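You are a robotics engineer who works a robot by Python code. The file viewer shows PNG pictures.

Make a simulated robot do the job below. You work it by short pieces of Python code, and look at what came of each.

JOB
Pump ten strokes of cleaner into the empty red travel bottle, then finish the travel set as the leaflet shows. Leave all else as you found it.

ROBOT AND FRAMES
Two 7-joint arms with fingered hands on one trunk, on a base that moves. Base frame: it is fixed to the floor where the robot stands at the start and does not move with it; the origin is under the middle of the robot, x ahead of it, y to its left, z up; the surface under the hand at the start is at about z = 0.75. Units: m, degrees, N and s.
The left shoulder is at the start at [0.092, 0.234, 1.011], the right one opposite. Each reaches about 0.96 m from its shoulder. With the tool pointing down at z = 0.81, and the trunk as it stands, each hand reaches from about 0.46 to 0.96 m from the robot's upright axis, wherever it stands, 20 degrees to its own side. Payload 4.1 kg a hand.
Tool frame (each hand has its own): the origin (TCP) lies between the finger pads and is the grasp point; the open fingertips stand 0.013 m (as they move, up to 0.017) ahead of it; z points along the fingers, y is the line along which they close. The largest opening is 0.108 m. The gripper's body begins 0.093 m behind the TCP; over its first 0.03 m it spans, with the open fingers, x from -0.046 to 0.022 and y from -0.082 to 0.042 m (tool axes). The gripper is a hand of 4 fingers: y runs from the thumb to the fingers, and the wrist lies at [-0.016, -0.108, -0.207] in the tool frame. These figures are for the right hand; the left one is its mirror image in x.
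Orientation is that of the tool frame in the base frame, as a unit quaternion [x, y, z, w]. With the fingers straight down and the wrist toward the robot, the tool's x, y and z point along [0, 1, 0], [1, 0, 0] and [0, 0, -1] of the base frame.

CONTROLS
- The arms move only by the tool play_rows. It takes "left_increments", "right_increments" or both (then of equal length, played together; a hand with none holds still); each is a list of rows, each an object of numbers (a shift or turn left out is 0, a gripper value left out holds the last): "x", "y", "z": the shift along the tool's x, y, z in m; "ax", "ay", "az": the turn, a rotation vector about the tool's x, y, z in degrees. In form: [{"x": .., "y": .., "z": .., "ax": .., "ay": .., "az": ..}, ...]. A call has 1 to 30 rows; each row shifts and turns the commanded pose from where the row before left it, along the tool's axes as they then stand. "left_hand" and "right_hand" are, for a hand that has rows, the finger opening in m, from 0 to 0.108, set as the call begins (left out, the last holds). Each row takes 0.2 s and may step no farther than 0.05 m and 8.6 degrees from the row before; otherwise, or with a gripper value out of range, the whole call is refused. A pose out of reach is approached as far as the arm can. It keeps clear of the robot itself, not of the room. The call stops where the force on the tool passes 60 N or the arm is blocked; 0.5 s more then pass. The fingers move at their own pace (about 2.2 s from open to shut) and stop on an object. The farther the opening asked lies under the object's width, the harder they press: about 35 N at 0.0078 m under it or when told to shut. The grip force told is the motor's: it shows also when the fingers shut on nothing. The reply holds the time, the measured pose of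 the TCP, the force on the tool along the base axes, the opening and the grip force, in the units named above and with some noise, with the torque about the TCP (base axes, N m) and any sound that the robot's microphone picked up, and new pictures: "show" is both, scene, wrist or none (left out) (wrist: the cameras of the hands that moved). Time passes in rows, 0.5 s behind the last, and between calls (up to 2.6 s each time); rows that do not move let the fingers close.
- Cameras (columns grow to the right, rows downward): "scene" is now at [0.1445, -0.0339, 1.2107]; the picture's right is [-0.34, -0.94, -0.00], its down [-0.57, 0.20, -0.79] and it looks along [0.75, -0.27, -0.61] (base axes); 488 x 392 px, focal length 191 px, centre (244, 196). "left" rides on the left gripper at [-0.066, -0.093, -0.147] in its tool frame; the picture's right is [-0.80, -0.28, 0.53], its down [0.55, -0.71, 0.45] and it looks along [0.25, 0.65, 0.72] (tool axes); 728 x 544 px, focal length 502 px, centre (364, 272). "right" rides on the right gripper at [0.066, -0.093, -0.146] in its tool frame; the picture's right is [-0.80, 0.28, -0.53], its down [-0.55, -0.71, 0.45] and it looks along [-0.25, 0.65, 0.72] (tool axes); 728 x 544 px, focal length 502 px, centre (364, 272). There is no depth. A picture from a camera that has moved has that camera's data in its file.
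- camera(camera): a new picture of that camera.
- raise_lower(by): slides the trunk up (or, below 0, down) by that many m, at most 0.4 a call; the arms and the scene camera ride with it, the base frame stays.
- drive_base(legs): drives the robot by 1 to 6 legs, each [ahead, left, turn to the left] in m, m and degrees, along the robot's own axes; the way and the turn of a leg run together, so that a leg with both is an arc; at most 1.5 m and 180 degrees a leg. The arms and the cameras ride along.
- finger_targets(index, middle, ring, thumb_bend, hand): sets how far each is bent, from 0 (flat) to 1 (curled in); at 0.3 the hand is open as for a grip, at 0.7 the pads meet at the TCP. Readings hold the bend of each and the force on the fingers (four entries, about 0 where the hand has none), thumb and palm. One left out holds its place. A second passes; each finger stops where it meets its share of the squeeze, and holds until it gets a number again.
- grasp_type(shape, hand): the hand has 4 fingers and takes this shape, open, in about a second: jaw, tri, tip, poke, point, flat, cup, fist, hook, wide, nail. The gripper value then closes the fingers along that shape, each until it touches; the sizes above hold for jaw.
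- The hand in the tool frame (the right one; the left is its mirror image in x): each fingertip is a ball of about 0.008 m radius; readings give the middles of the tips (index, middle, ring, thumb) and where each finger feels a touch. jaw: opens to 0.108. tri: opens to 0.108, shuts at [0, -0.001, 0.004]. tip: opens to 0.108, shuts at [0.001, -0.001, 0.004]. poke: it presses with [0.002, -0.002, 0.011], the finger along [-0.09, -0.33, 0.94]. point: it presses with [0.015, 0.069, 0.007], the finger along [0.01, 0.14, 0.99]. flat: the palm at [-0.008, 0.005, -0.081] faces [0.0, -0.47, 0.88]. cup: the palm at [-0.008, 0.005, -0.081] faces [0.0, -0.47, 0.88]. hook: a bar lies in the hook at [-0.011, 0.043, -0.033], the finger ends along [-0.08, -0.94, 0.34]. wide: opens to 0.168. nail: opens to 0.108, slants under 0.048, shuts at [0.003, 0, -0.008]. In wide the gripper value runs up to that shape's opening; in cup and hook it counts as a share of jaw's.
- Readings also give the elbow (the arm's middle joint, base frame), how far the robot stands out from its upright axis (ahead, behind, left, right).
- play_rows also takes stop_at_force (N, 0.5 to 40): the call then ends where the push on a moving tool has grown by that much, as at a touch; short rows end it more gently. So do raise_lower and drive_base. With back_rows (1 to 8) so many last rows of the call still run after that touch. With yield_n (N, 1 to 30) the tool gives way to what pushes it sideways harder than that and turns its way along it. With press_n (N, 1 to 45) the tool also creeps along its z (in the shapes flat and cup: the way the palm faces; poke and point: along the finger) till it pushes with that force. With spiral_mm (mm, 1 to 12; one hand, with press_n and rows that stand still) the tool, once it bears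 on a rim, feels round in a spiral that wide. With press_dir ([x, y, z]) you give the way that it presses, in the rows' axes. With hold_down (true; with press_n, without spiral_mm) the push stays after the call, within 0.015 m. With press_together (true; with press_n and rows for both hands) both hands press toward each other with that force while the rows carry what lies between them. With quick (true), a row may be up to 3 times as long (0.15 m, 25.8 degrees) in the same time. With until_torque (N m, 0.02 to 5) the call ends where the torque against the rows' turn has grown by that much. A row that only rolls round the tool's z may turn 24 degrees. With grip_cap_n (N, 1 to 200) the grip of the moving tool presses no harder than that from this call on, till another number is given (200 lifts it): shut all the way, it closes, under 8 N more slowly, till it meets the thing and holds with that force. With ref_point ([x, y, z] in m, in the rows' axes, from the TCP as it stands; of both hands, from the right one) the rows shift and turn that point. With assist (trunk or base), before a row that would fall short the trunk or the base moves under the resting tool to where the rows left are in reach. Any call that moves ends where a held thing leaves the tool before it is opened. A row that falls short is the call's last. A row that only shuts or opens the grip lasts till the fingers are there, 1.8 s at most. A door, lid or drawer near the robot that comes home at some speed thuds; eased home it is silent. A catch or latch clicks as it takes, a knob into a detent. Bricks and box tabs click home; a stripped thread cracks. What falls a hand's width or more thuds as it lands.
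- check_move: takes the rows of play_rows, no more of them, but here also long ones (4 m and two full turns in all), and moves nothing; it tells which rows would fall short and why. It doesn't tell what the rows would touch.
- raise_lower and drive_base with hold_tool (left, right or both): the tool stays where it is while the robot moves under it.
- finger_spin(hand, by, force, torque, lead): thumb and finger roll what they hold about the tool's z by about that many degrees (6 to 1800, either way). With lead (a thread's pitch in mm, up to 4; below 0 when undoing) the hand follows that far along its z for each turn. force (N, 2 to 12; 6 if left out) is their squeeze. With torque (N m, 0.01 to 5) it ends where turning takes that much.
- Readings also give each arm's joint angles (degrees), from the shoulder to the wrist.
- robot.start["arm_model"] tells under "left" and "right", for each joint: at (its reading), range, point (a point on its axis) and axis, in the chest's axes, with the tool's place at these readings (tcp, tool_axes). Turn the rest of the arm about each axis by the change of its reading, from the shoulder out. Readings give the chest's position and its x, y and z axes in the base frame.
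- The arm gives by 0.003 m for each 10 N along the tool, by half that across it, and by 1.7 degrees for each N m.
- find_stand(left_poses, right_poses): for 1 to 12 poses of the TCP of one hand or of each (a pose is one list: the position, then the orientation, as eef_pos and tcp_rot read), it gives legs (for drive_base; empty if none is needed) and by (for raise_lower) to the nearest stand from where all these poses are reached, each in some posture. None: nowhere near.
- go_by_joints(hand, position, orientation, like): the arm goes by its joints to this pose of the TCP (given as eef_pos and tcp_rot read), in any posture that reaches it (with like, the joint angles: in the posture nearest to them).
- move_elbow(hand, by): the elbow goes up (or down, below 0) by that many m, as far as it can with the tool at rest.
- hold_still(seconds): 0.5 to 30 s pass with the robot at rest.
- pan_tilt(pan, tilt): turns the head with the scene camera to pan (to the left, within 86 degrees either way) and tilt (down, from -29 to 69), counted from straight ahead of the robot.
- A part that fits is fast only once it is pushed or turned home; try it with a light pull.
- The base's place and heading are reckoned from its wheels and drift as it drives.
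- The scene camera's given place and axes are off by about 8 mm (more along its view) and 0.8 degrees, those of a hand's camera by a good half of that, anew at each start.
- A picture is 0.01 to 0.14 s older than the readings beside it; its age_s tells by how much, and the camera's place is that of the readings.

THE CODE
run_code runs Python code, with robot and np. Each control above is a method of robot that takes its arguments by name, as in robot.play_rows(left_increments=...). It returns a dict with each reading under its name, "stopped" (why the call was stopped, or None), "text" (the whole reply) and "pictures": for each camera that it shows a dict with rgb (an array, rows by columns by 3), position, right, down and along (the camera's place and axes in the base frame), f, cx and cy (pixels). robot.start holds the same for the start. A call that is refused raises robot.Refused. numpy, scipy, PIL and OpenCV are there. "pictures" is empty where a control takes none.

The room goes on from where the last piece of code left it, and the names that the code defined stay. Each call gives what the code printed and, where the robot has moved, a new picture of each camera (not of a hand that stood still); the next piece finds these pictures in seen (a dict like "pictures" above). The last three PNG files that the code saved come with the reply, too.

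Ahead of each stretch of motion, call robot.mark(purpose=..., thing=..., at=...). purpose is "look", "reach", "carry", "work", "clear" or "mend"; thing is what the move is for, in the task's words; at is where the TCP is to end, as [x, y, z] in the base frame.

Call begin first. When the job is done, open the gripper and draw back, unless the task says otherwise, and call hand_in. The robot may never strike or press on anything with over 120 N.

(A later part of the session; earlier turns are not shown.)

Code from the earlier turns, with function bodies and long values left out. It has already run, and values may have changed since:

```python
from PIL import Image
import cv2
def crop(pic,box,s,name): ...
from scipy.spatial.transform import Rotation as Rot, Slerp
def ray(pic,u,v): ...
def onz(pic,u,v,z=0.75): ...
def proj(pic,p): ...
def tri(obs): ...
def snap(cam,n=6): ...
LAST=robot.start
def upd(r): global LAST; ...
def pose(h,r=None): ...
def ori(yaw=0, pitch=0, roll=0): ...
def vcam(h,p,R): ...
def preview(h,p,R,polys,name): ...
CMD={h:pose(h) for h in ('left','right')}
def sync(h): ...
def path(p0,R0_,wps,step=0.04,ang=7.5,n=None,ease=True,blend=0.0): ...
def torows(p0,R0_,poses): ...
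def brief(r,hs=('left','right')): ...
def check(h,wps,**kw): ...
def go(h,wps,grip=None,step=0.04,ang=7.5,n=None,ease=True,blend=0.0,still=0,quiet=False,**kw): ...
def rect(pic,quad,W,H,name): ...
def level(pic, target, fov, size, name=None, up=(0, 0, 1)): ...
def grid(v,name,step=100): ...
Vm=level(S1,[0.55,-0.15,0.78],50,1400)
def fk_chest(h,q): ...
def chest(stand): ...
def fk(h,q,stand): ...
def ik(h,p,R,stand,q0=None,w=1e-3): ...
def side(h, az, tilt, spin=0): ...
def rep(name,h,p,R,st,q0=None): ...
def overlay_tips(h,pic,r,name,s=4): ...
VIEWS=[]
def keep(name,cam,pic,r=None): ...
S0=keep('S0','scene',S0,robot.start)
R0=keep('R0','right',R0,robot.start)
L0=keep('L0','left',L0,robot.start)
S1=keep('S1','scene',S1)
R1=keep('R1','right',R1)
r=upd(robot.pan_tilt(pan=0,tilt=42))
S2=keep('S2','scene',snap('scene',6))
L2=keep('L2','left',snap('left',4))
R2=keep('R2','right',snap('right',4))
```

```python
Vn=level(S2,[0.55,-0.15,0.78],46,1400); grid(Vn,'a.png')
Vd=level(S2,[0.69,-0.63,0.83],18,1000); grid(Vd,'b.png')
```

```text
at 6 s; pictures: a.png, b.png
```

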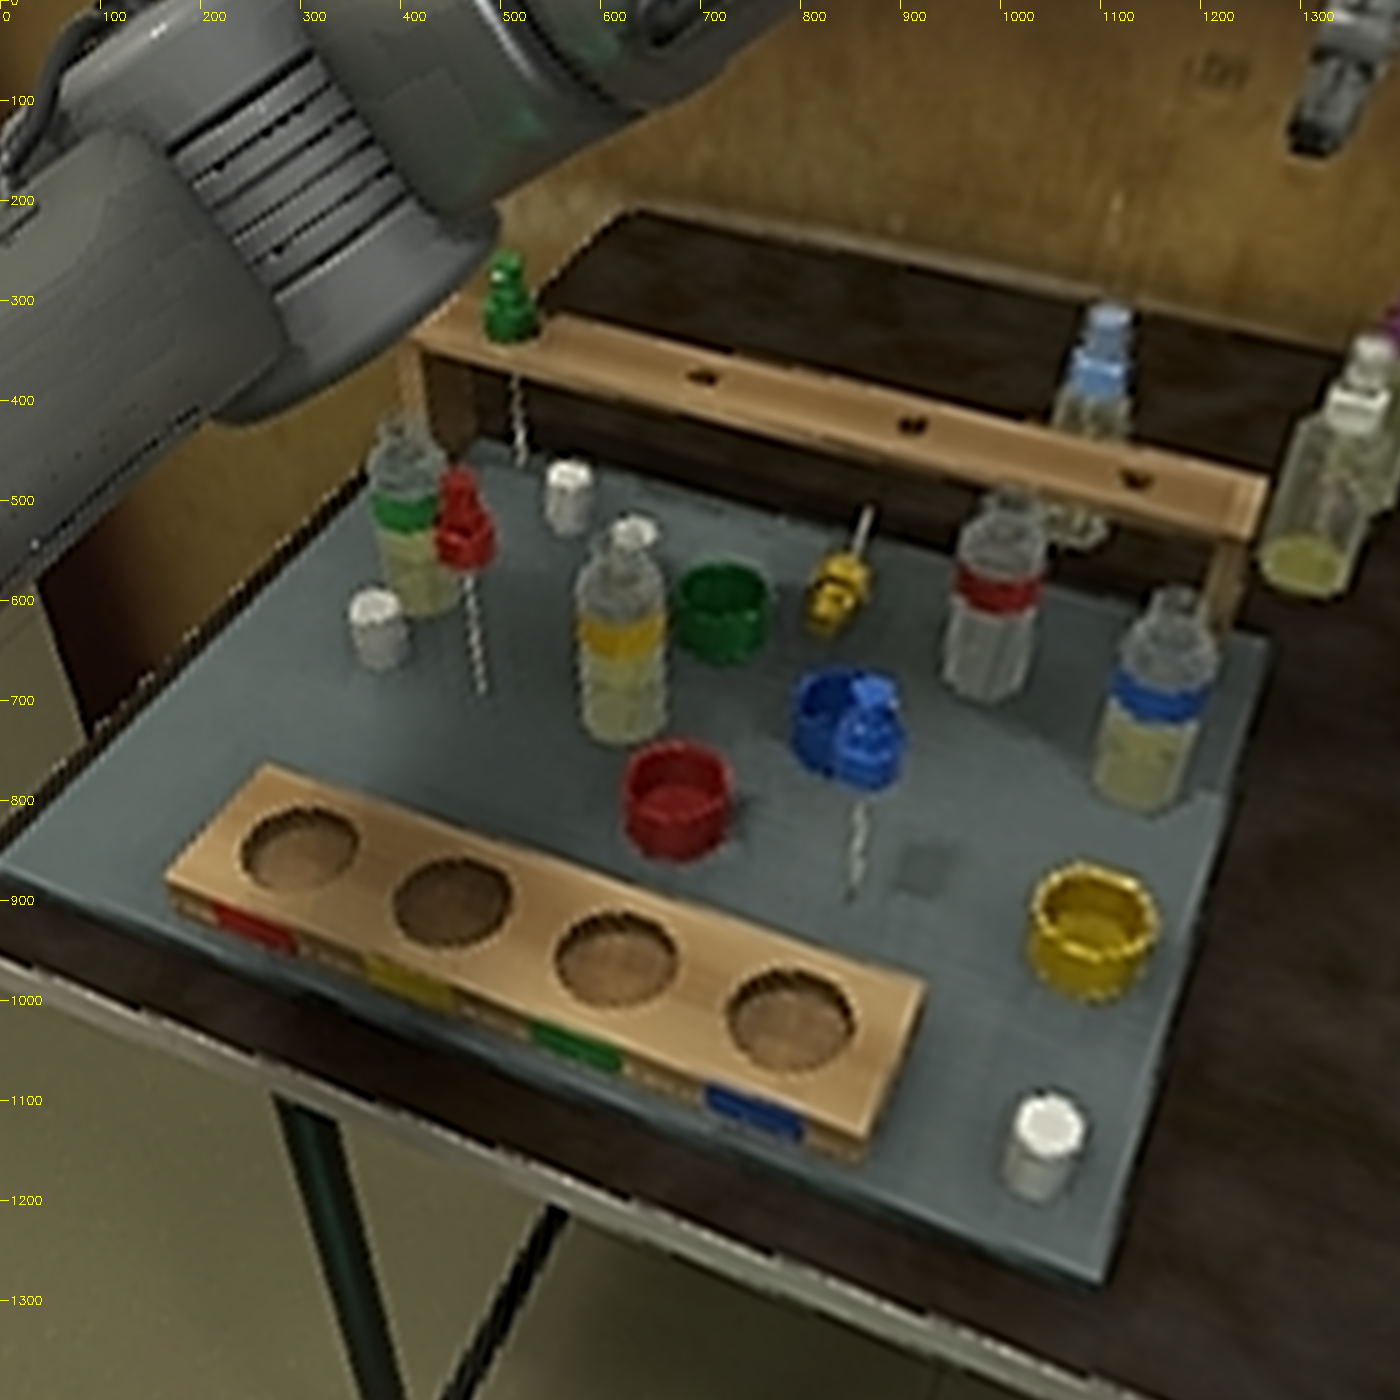

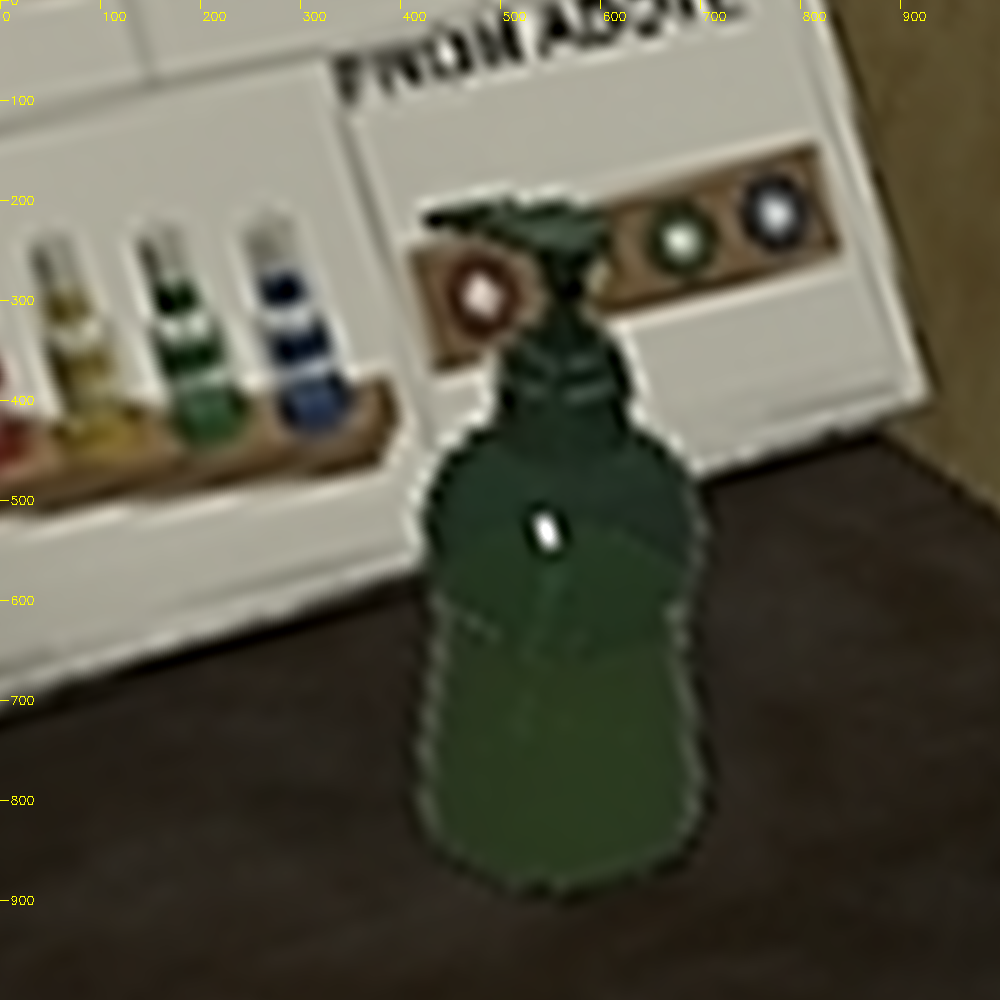

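```python
def circ(c,r,n=16):
    a=np.linspace(0,2*np.pi,n,endpoint=False);return np.array(c)+np.c_[r*np.cos(a),r*np.sin(a),0*a]
for n,a,b in [('redtop',(822,413),(1012,492)),('bluetop',(1006,432),(1176,600)),('yeltop',(600,605),(621,535)),('grntop',(282,595),(402,420)),
 ('redhead top',(437,610),(458,478)),('redhead tip',(464,783),(484,692)),('bluehead top',(948,594),(876,690)),('bluehead tip',(915,785),(851,900)),
 ('grnhead top',(236,408),(506,260)),('cap1',(362,585),(568,472)),('cap2',(477,602),(634,530)),('cap3',(334,788),(374,605)),('cap4',(1220,833),(1049,1121)),
 ('hred',(519,1018),(300,849)),('hyel',(690,969),(453,902)),('hgrn',(851,925),(616,959)),('hblu',(1004,883),(791,1019)),
 ('cred',(741,770),(678,776)),('cblu',(783,642),(845,700)),('cyel',(1090,682),(1095,908)),('cgrn',(600,603),(724,590)),
 ('yel tube',(607,486),(870,508)),('yel top',(677,590),(823,622)),('matFR',(1305,914),(1104,1283)),('rack2',(471,437),(703,376)),('rack3',(672,400),(913,425)),('rack4',(861,363),(1135,478))]:
    p,e=tri([(Vm,*a),(Vn,*b)]);print(n,p,e)
dpl=[circ([0.685,-0.633,0.90],0.012),circ([0.685,-0.633,0.82],0.033),circ([0.685,-0.633,0.74],0.033),np.array([[0.685,-0.633,0.9],[0.709,-0.611,0.896]])]
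preview('right',[0.60,-0.68,0.99],ori(-10,10),dpl,'a.png')
rb=[circ([0.644,-0.229,0.838],0.01),circ([0.644,-0.229,0.75],0.017),circ([0.61,-0.30,0.838],0.01),circ([0.51,-0.23,0.85],0.01),circ([0.58,-0.19,0.77],0.021),np.array([[0.668,0.03,0.83],[0.668,-0.3,0.83]])]
preview('left',[0.58,-0.27,0.98],ori(40,10),rb,'b.png')
preview('left',[0.60,-0.22,0.90],side('left',-15,42),rb,'c.png')
```

```text
redtop [ 0.6481 -0.2324  0.8374] [array([-0.1, -1. ]), array([-0.4,  1.1])]
bluetop [ 0.6144 -0.3032  0.8362] [array([0. , 0.1]), array([ 0. , -0.1])]
yeltop [ 0.5585 -0.1131  0.8365] [array([-1.1, -6.8]), array([-2.3,  6.7])]
grntop [0.5901 0.0007 0.8379] [array([0.4, 1.9]), array([ 0.5, -1.8])]
redhead top [ 0.5489 -0.0528  0.8529] [array([0.4, 2. ]), array([ 0.6, -1.9])]
redhead tip [ 0.5527 -0.0524  0.7491] [array([ 2.8, 12.7]), array([  4.1, -12.3])]
bluehead top [ 0.5092 -0.2313  0.8519] [array([-0., -0.]), array([-0.,  0.])]
bluehead tip [ 0.5091 -0.2297  0.7487] [array([-0.2, -0.9]), array([-0.4,  1. ])]
grnhead top [0.6836 0.0066 0.8606] [array([0.2, 0.8]), array([ 0.2, -0.8])]
cap1 [ 0.6663 -0.0277  0.7725] [array([0.1, 0.4]), array([ 0.1, -0.3])]
cap2 [ 0.6405 -0.0746  0.7731] [array([0.1, 0.3]), array([ 0.1, -0.3])]
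cap3 [ 0.5495 -0.0028  0.7732] [array([-0. , -0.1]), array([-0. ,  0.1])]
cap4 [ 0.4367 -0.3217  0.7717] [array([-0.1, -0.5]), array([-0.2,  0.6])]
hred [ 0.4305 -0.0518  0.7692] [array([0.2, 1.1]), array([ 0.5, -1. ])]
hyel [ 0.4334 -0.1132  0.7695] [array([0.3, 1.4]), array([ 0.6, -1.3])]
hgrn [ 0.4366 -0.1743  0.7684] [array([0.2, 0.8]), array([ 0.3, -0.8])]
hblu [ 0.4403 -0.2357  0.7671] [array([-0.1, -0.2]), array([-0.1,  0.2])]
cred [ 0.5166 -0.1571  0.7724] [array([-0.3, -1.4]), array([-0.5,  1.4])]
cblu [ 0.5824 -0.196   0.7712] [array([-0.1, -0.7]), array([-0.3,  0.8])]
cyel [ 0.524  -0.311   0.7712] [array([-0. , -0.2]), array([-0.1,  0.3])]
cgrn [ 0.6234 -0.1259  0.7727] [array([0.7, 3.7]), array([ 1.2, -3.8])]
yel tube [ 0.7234 -0.1522  0.7567] [array([0.6, 3.7]), array([ 1.2, -3.9])]
yel top [ 0.6385 -0.1647  0.7581] [array([0.6, 3.5]), array([ 1.2, -3.7])]
matFR [ 0.4104 -0.3511  0.7433] [array([0.3, 0.8]), array([ 0.3, -1. ])]
rack2 [ 0.6854 -0.0857  0.8273] [array([0. , 0.2]), array([ 0.1, -0.2])]
rack3 [ 0.6925 -0.1775  0.8249] [array([-0.1, -0.5]), array([-0.2,  0.6])]
rack4 [ 0.6961 -0.2689  0.8252] [array([0.1, 0.5]), array([ 0.2, -0.5])]
at 6 s; pictures: a.png, b.png, c.png
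```

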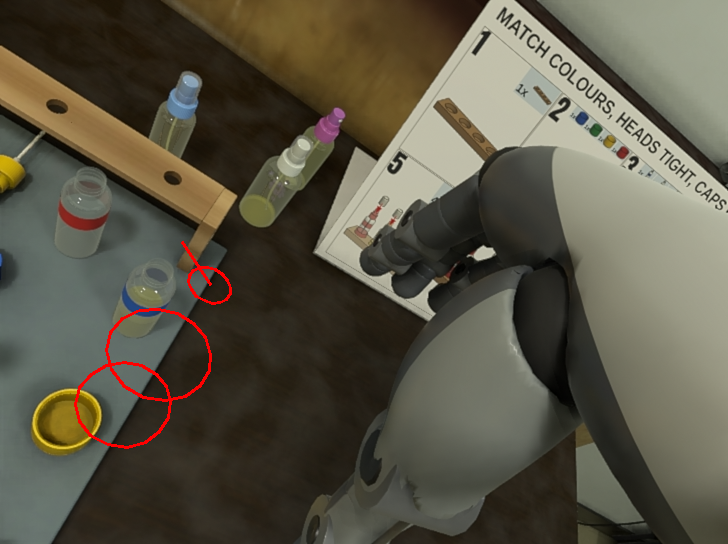

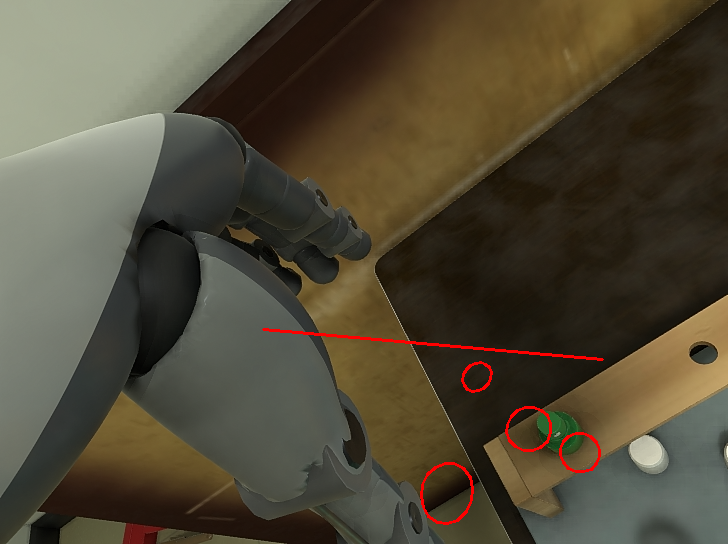

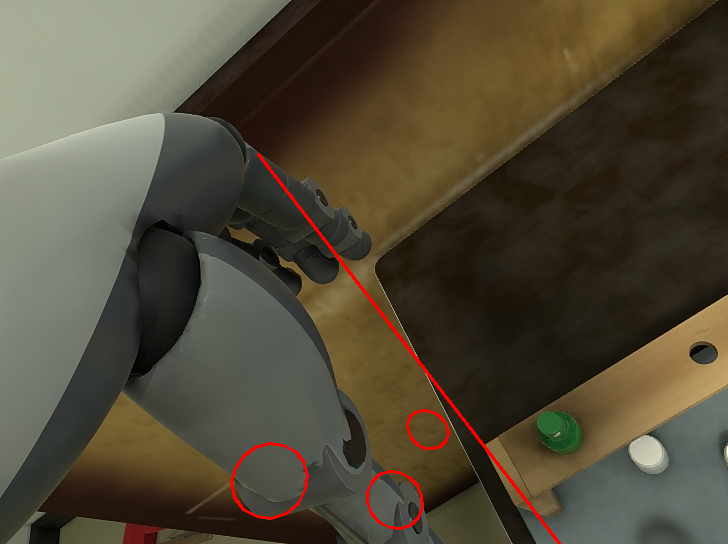

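```python
def go2(wl,wr,gl=None,gr=None,step=0.04,ang=7.5,n=None,blend=0.0,still=0,chk=False,quiet=False,**kw):
    W={'left':wl,'right':wr}
    if n is None: n=max(len(path(*CMD[h],W[h],step,ang)) for h in W)
    ps={h:path(*CMD[h],W[h],step,ang,n,True,blend) for h in W}
    a={h+'_increments':torows(*CMD[h],ps[h])+[dict(x=0.)]*still for h in W}
    if chk:
        r=robot.check_move(**a);print(n,r['text']);return r
    if gl is not None:a['left_hand']=gl
    if gr is not None:a['right_hand']=gr
    r=upd(robot.play_rows(**a,**kw))
    for h in W:
        if r.get('stopped'): sync(h)
        else: CMD[h]=ps[h][-1]
    if not quiet:
        brief(r)
        for h in W:
            p,R=pose(h); print('  ',h,'err mm',((p-ps[h][-1][0])*1000).round(1),'deg',np.degrees((R*ps[h][-1][1].inv()).as_rotvec()).round(2))
    return r
def mid(Ra,Rb,t): return Slerp([0,1],Rot.concatenate([Ra,Rb]))([t])[0]
robot.mark(purpose='reach',thing='empty red travel bottle and pump head',at=[0.56,-0.26,1.0])
r=upd(robot.raise_lower(by=0.15));sync('left');sync('right');brief(r)
L3=keep('L3','left',snap('left',3));R3=keep('R3','right',snap('right',3));S3=keep('S3','scene',snap('scene',4))
RG=side('left',-15,42)
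wl=[([0.56,-0.26,1.0],mid(CMD['left'][1],RG,0.55))];wr=[([0.60,-0.68,1.0],ori(-5,12))]
go2(wl,wr,chk=True)
go2(wl+[([0.60,-0.22,0.90],RG),([0.648,-0.232,0.80],RG)],wr+[([0.685,-0.633,0.96],ori(40,19))],chk=True)
```

```text
left p [ 0.6712 -0.3151  1.1643] z [-0.003  0.003 -1.   ] y [ 1.    -0.003 -0.003] F [0.3, -0.1, -0.2] T [0.03, 0.04, -0.04] w 0.108 g 0.0 ff [0.0, 0.1, 0.1, 0.0, 0.0, 0.0] J [81.9, 28.0, -37.3, 100.9, 50.3, -115.5, 65.8]
right p [ 0.4663 -0.8751  1.1895] z [ 0.4   -0.147 -0.905] y [ 0.849 -0.314  0.426] F [-0.1, 1.0, 0.5] T [0.02, 0.02, -0.03] w 0.1076 g 0.0 ff [0.0, 0.0, 0.0, 0.0, 0.0, 0.0] J [6.9, 74.4, 38.1, 138.3, 56.0, -97.7, 47.8]
9 every row is in reach
left fingertips at the last pose, as now bent (base frame): [[0.611, -0.227, 1.009], [0.601, -0.213, 1.002], [0.589, -0.199, 0.998], [0.51, -0.295, 0.989]]
right fingertips at the last pose, as now bent (base frame): [[0.659, -0.675, 1.01], [0.659, -0.694, 1.01], [0.656, -0.712, 1.014], [0.539, -0.68, 0.987]]
16 left hand would fall short: row 11, 12 (row 11: joint 6, 7 at its end (1 is at the shoulder); short by 0.015 m and 6.0 degrees; another posture of the arm reaches the last pose; with assist the robot looks for a place from which the rows are in reach)
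left fingertips at the last pose, as now bent (base frame): [[0.672, -0.175, 0.805], [0.659, -0.171, 0.792], [0.644, -0.167, 0.783], [0.628, -0.29, 0.796]]
right fingertips at the last pose, as now bent (base frame): [[0.723, -0.587, 0.977], [0.736, -0.601, 0.977], [0.746, -0.615, 0.981], [0.644, -0.674, 0.939]]
at 8 s; pictures: scene, right, left
```

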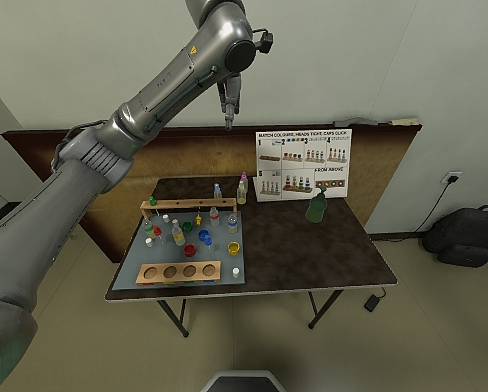

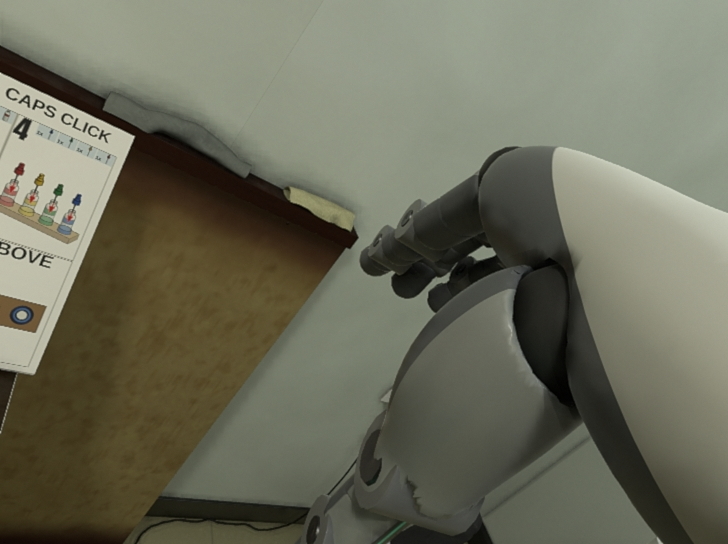

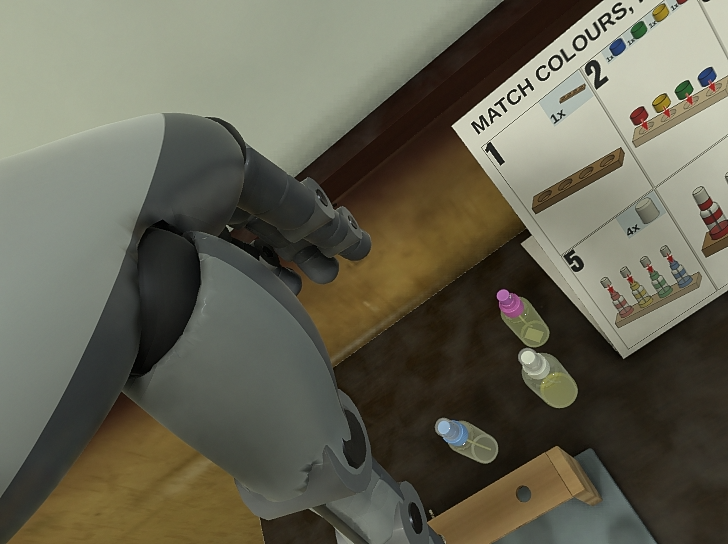

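```python
r=upd(robot.grasp_type(shape='tri',hand='left'));print(r['left_fingertips'],r['left_bend'])
r=upd(robot.grasp_type(shape='poke',hand='right'));print(r['right_fingertips'],r['right_bend'])
RG=side('left',-22,42)
wl=[([0.56,-0.25,0.99],mid(CMD['left'][1],RG,0.55))];wr=[([0.60,-0.68,1.0],ori(-5,12))]
r=go2(wl,wr,gl=0.062)
print(r['left_fingertips'],r['left_bend'],r['left_elbow'])
L4=keep('L4','left',snap('left',4));R4=keep('R4','right',snap('right',4));S4=keep('S4','scene',snap('scene',4))
check('left',[([0.60,-0.215,0.90],RG),([0.648,-0.232,0.80],RG)])
```

```text
[[-0.0099, 0.0612, 0.0037], [0.0101, 0.0624, 0.0042], [0.0272, -0.0082, -0.0537], [0.0071, -0.0608, 0.0021]] [0.3, 0.3, 0.92, 0.31]
[[0.0028, 0.0033, 0.0038], [-0.0096, -0.0041, -0.0498], [-0.0269, -0.0076, -0.0557], [0.0069, 0.0006, -0.042]] [0.71, 0.92, 0.93, 1.0]
left p [ 0.5596 -0.2497  0.9894] z [ 0.32  -0.251 -0.914] y [0.792 0.601 0.112] F [-0.4, -0.2, -0.6] T [-0.03, -0.04, 0.01] w 0.0623 g 0.0 ff [0.0, 0.0, 0.1, 0.0, 0.1, 0.0] J [75.4, 51.0, -75.8, 142.5, 38.3, -109.1, 144.2]
right p [ 0.5989 -0.6783  0.9999] z [ 0.209 -0.019 -0.978] y [ 0.974 -0.085  0.21 ] F [-0.8, 0.3, 0.2] T [0.02, 0.0, 0.01] w 0.0 g 0.1 ff [0.0, 0.0, 0.0, 0.1, 0.0, 0.0] J [32.1, 63.9, -21.4, 134.2, 38.0, -88.9, 59.7]
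   left joints allow a turn about the tool's z of : [120.0, -20.0]
   right joints allow a turn about the tool's z of : [90.0, -240.0]
   left err mm [-0.4  0.3 -0.6] deg [-0.   -0.05 -0.21]
   right err mm [-1.1  1.7 -0.1] deg [-0.05 -0.1   0.02]
[[-0.0088, 0.0385, 0.0042], [0.0094, 0.0389, 0.0042], [0.0266, -0.0083, -0.06], [0.003, -0.0396, 0.0034]] [0.47, 0.47, 0.95, 0.47] [0.4178, 0.0895, 1.1423]
9 every row is in reach
left fingertips at the last pose, as now bent (base frame): [[0.671, -0.199, 0.805], [0.658, -0.194, 0.793], [0.588, -0.217, 0.828], [0.632, -0.268, 0.797]]
at 14 s; pictures: scene, right, left
```

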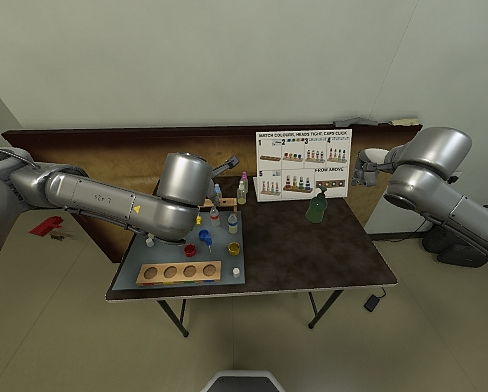

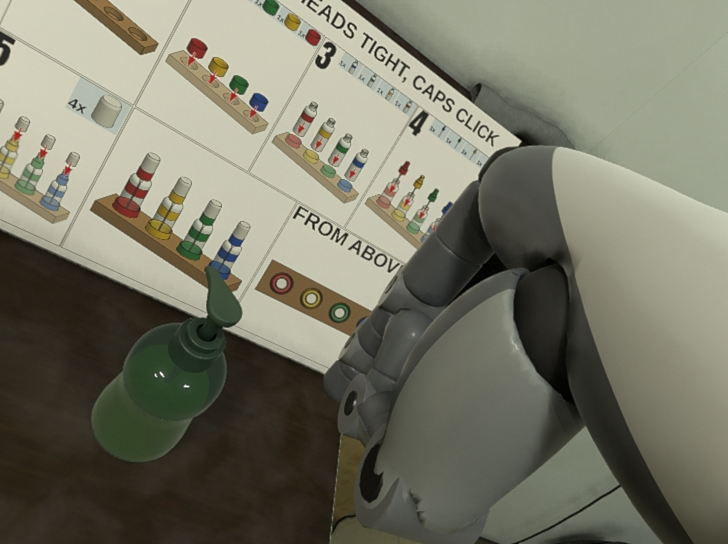

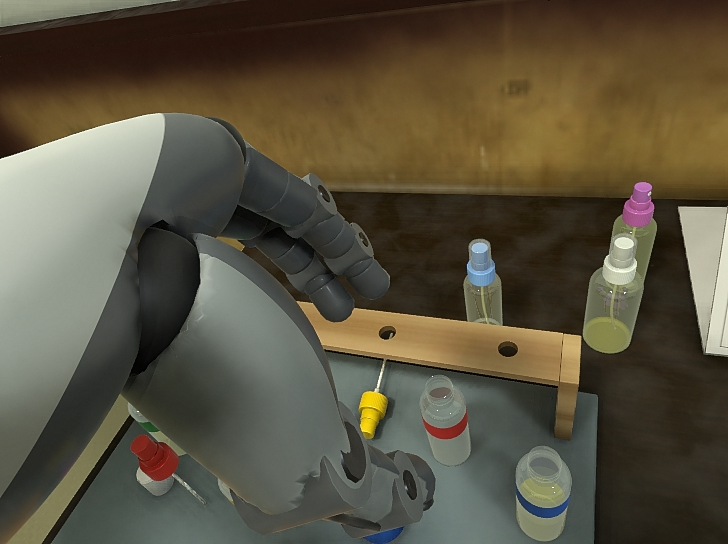

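```python
def planeview(pic,O,U,W,res,size):
    # frontal picture of plane O + a*U + b*W ; pixel (i,j) centre -> a=(i+.5)*res
    K=np.array([[pic['f'],0,pic['cx']-.5],[0,pic['f'],pic['cy']-.5],[0,0,1]]);A=np.array([pic['right'],pic['down'],pic['along']])
    Hm=K@A@np.c_[U*res,W*res,O+(U+W)*res*.5-pic['position']]
    im=cv2.warpPerspective(pic['rgb'],Hm,size,flags=cv2.INTER_CUBIC|cv2.WARP_INVERSE_MAP)
    m=cv2.warpPerspective(pic.get('mask',np.ones(pic['rgb'].shape[:2],np.uint8)),Hm,size,flags=cv2.INTER_NEAREST|cv2.WARP_INVERSE_MAP)
    return im,m,Hm
def handmask(h):
    m=np.ones((544,728),np.uint8)
    pl=np.array([[728,215],[640,170],[555,138],[500,140],[470,165],[400,192],[350,245],[315,370],[295,544],[728,544]])
    if h=='left': pl=np.array([[0,150],[90,118],[165,105],[225,108],[255,135],[330,175],[395,270],[400,380],[450,480],[450,544],[0,544]])
    cv2.fillPoly(m,[pl.astype(np.int32)],0);return m
for v in VIEWS:
    if v['cam']!='scene': v['mask']=handmask(v['cam'])
VV={v['name']:v for v in VIEWS}
print(tri([(S2,256.5,91),(S1,262,109),(L3,452,124)]),tri([(S2,366.5,90.5),(S1,339.5,101),(R3,134,137),(R2,195,24)]),tri([(S2,258.5,174.5),(L2,594,300),(L3,625,358),(R0,314,254)]),tri([(S2,360,169.5),(R2,85,286),(R3,34,375),(R1,340,373)]),sep='\n')
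```

```text
(array([ 0.9403, -0.4013,  1.0099]), [array([1.2, 0.7]), array([ 0.3, -0.4]), array([-6.3,  2.9])])
(array([ 0.9556, -0.8198,  1.0115]), [array([ 0.4, -0.7]), array([-0.2, -0.6]), array([-1.3,  1.7]), array([-0.7,  2.5])])
(array([ 0.7834, -0.4138,  0.7402]), [array([1.3, 0.1]), array([-4.9,  2.5]), array([-6.4,  2.5]), array([4.2, 3.2])])
(array([ 0.8157, -0.8321,  0.7457]), [array([-1.4, -0.8]), array([0.1, 2.6]), array([0.1, 0.8]), array([2.4, 1. ])])
at 14 s; pictures: none, as the robot has not moved
```

```python
TL=np.array([0.938,-0.402,1.01]);TR=np.array([0.958,-0.82,1.01]);BL=np.array([0.787,-0.412,0.742])
U=(TR-TL)/np.linalg.norm(TR-TL);W=BL-TL;W-=U*(W@U);W/=np.linalg.norm(W)
LEAF=(TL-0.02*U-0.02*W,U,W,0.0006,(780,590))
def gray(im,s=1.0):
    g=cv2.cvtColor(im,cv2.COLOR_RGB2GRAY).astype(np.float32);return cv2.GaussianBlur(g,(0,0),s)
def match_plane(ref,views,PL,tag,half=24,srch=26,thr=0.85,refmask=None,maxn=120,mind=30,q=0.05):
    I0,m0,H0=planeview(ref,*PL);g0=gray(I0)
    if refmask is not None:m0=m0*refmask
    me=cv2.erode(m0,np.ones((2*half+3,)*2,np.uint8),borderValue=0)
    pts=cv2.goodFeaturesToTrack(g0,maxn,q,mind,mask=me,blockSize=15)[:,0].astype(int)
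    def back(Hm,x,y): w=Hm@[x,y,1];return w[:2]/w[2]+.5
    out={}
    for i,(x,y) in enumerate(pts): out[f'{tag}{i}']={ref['name']:back(H0,x,y)}
    for v in views:
        if v is ref: continue
        I,m,Hm=planeview(v,*PL);g=gray(I);k=0
        gr=gray(I0,3.2) if v['cam']=='scene' and ref['cam']!='scene' else g0
        for i,(x,y) in enumerate(pts):
            a=half+srch
            x0,y0,x1,y1=max(x-a,0),max(y-a,0),min(x+a+1,g.shape[1]),min(y+a+1,g.shape[0])
            c=cv2.matchTemplate(g[y0:y1,x0:x1],gr[y-half:y+half+1,x-half:x+half+1],cv2.TM_CCOEFF_NORMED)
            j,l=np.unravel_index(np.nanargmax(c),c.shape)
            if c[j,l]<thr or j in(0,c.shape[0]-1) or l in(0,c.shape[1]-1):continue
            X,Y=x0+l+half,y0+j+half
            if not m[Y-half:Y+half+1,X-half:X+half+1].all():continue
            dx=.5*(c[j,l-1]-c[j,l+1])/(c[j,l-1]-2*c[j,l]+c[j,l+1]);dy=.5*(c[j-1,l]-c[j+1,l])/(c[j-1,l]-2*c[j,l]+c[j+1,l])
            out[f'{tag}{i}'][v['name']]=back(Hm,X+dx,Y+dy);k+=1
        print(v['name'],k,end='; ')
    print()
    return {k:o for k,o in out.items() if len(o)>=3}
ims=[planeview(VV[n],*LEAF)[0] for n in ['R1','R4','L2','S2']]
Image.fromarray(np.vstack([np.hstack(ims[:2]),np.hstack(ims[2:])])).save('a.png')
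rm=np.ones((590,780),np.uint8);rm[400:,500:680]=0
OBS=match_plane(VV['R1'],VIEWS,LEAF,'lf',refmask=rm)
print(len(OBS))
```

```text
S0 54; R0 18; L0 0; S1 75; S2 81; L2 11; R2 5; L3 17; R3 6; S3 75; L4 0; R4 56; S4 79; 
81
at 14 s; pictures: a.png
```

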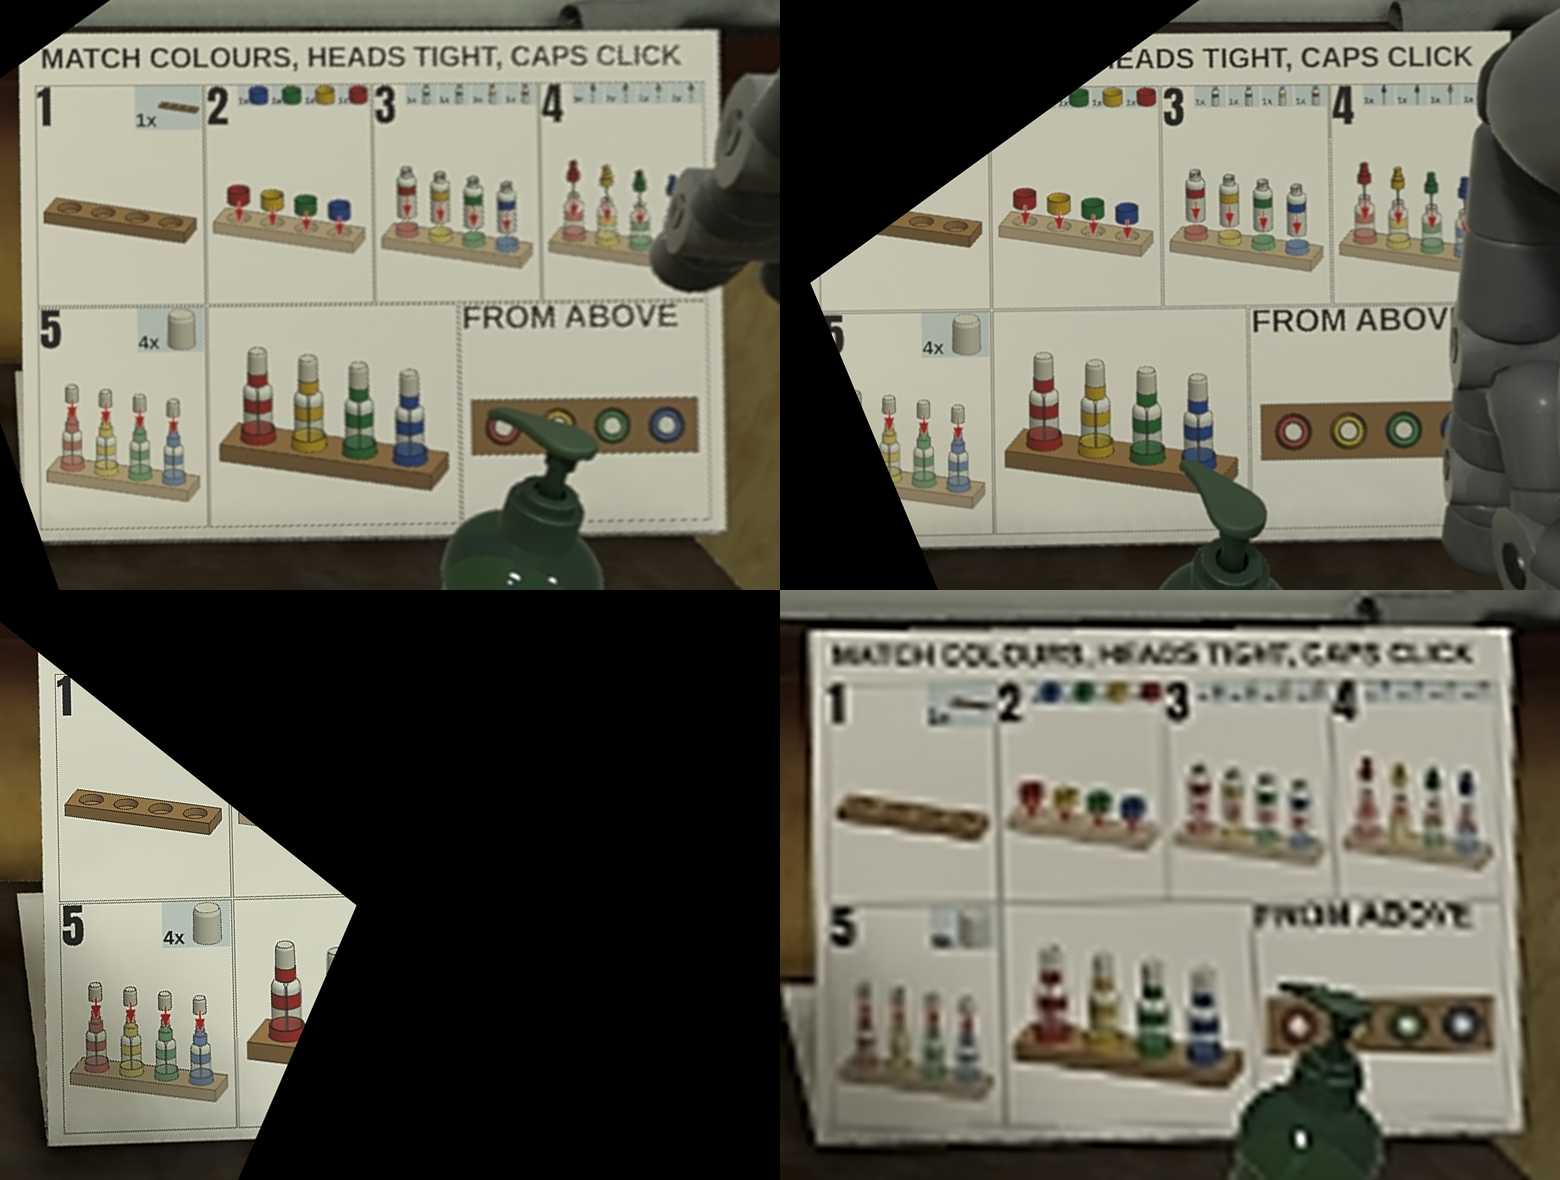

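```python
def tiles(items,name,half=20,s=6,cols=6,gam=0.8):
    T=[]
    for lab,pic,uv in items:
        u,v=np.round(uv).astype(int);im=cv2.copyMakeBorder(pic['rgb'],200,200,200,200,cv2.BORDER_CONSTANT)
        t=im[v+200-half:v+200+half,u+200-half:u+200+half];t=(255*(t/255.)**gam).astype(np.uint8)
        t=cv2.resize(t,None,fx=s,fy=s,interpolation=cv2.INTER_CUBIC).copy();c=half*s
        cv2.drawMarker(t,(int(c+(uv[0]-u)*s),int(c+(uv[1]-v)*s)),(255,0,255),cv2.MARKER_CROSS,9,1)
        cv2.putText(t,lab,(2,12),0,0.45,(255,255,0),1);t[:,-1]=255;t[-1]=255;T.append(t)
    while len(T)%cols:T.append(T[0]*0)
    Image.fromarray(np.vstack([np.hstack(T[i:i+cols]) for i in range(0,len(T),cols)])).save(name)
    org=[np.round(uv).astype(int)-half for _,_,uv in items]
    def pick(X,Y):
        i=int(Y//(2*half*s))*cols+int(X//(2*half*s));return items[i][0],org[i]+np.array([X%(2*half*s),Y%(2*half*s)])/s
    return pick
man=[('rack4','R0',172.5,177.5),('rack4','L2',455,465),('rack4','L3',523.5,493.5),('rack4','L4',508,349),('rack3','R0',56.5,106),('rack3','L4',387.5,332.5),
('redtop','R0',91,181),('redtop','L4',438,386),('bluetop','R0',159,272),('bluetop','L4',543,461),('rack2','L0',703,353),('matBR','R0',226,249),
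('matBR','L2',551,410),('matBR','L3',592,448),('matBR','L4',598,394),('pink','R0',338,113),('pink','L2',440,217),('pink','L3',503,295),
('pink','L4',643,187),('white','R0',303,144),('white','L2',465,289),('white','L3',526,356),('white','L4',624,243),('lblue','R0',190,80),
('lblue','L2',360,381),('lblue','L3',442,426),('lblue','L4',479,247),('rackc','R0',236,196),('rackc','L2',499,402),('rackc','L3',559,446),('rackc','L4',581,336),('cap1','L0',645,450),('grnhead','L0',549,422)]
pick=tiles([(a+' '+b,VV[b],np.array([u,v])) for a,b,u,v in man],'a.png')
```

```text
at 14 s; pictures: a.png
```

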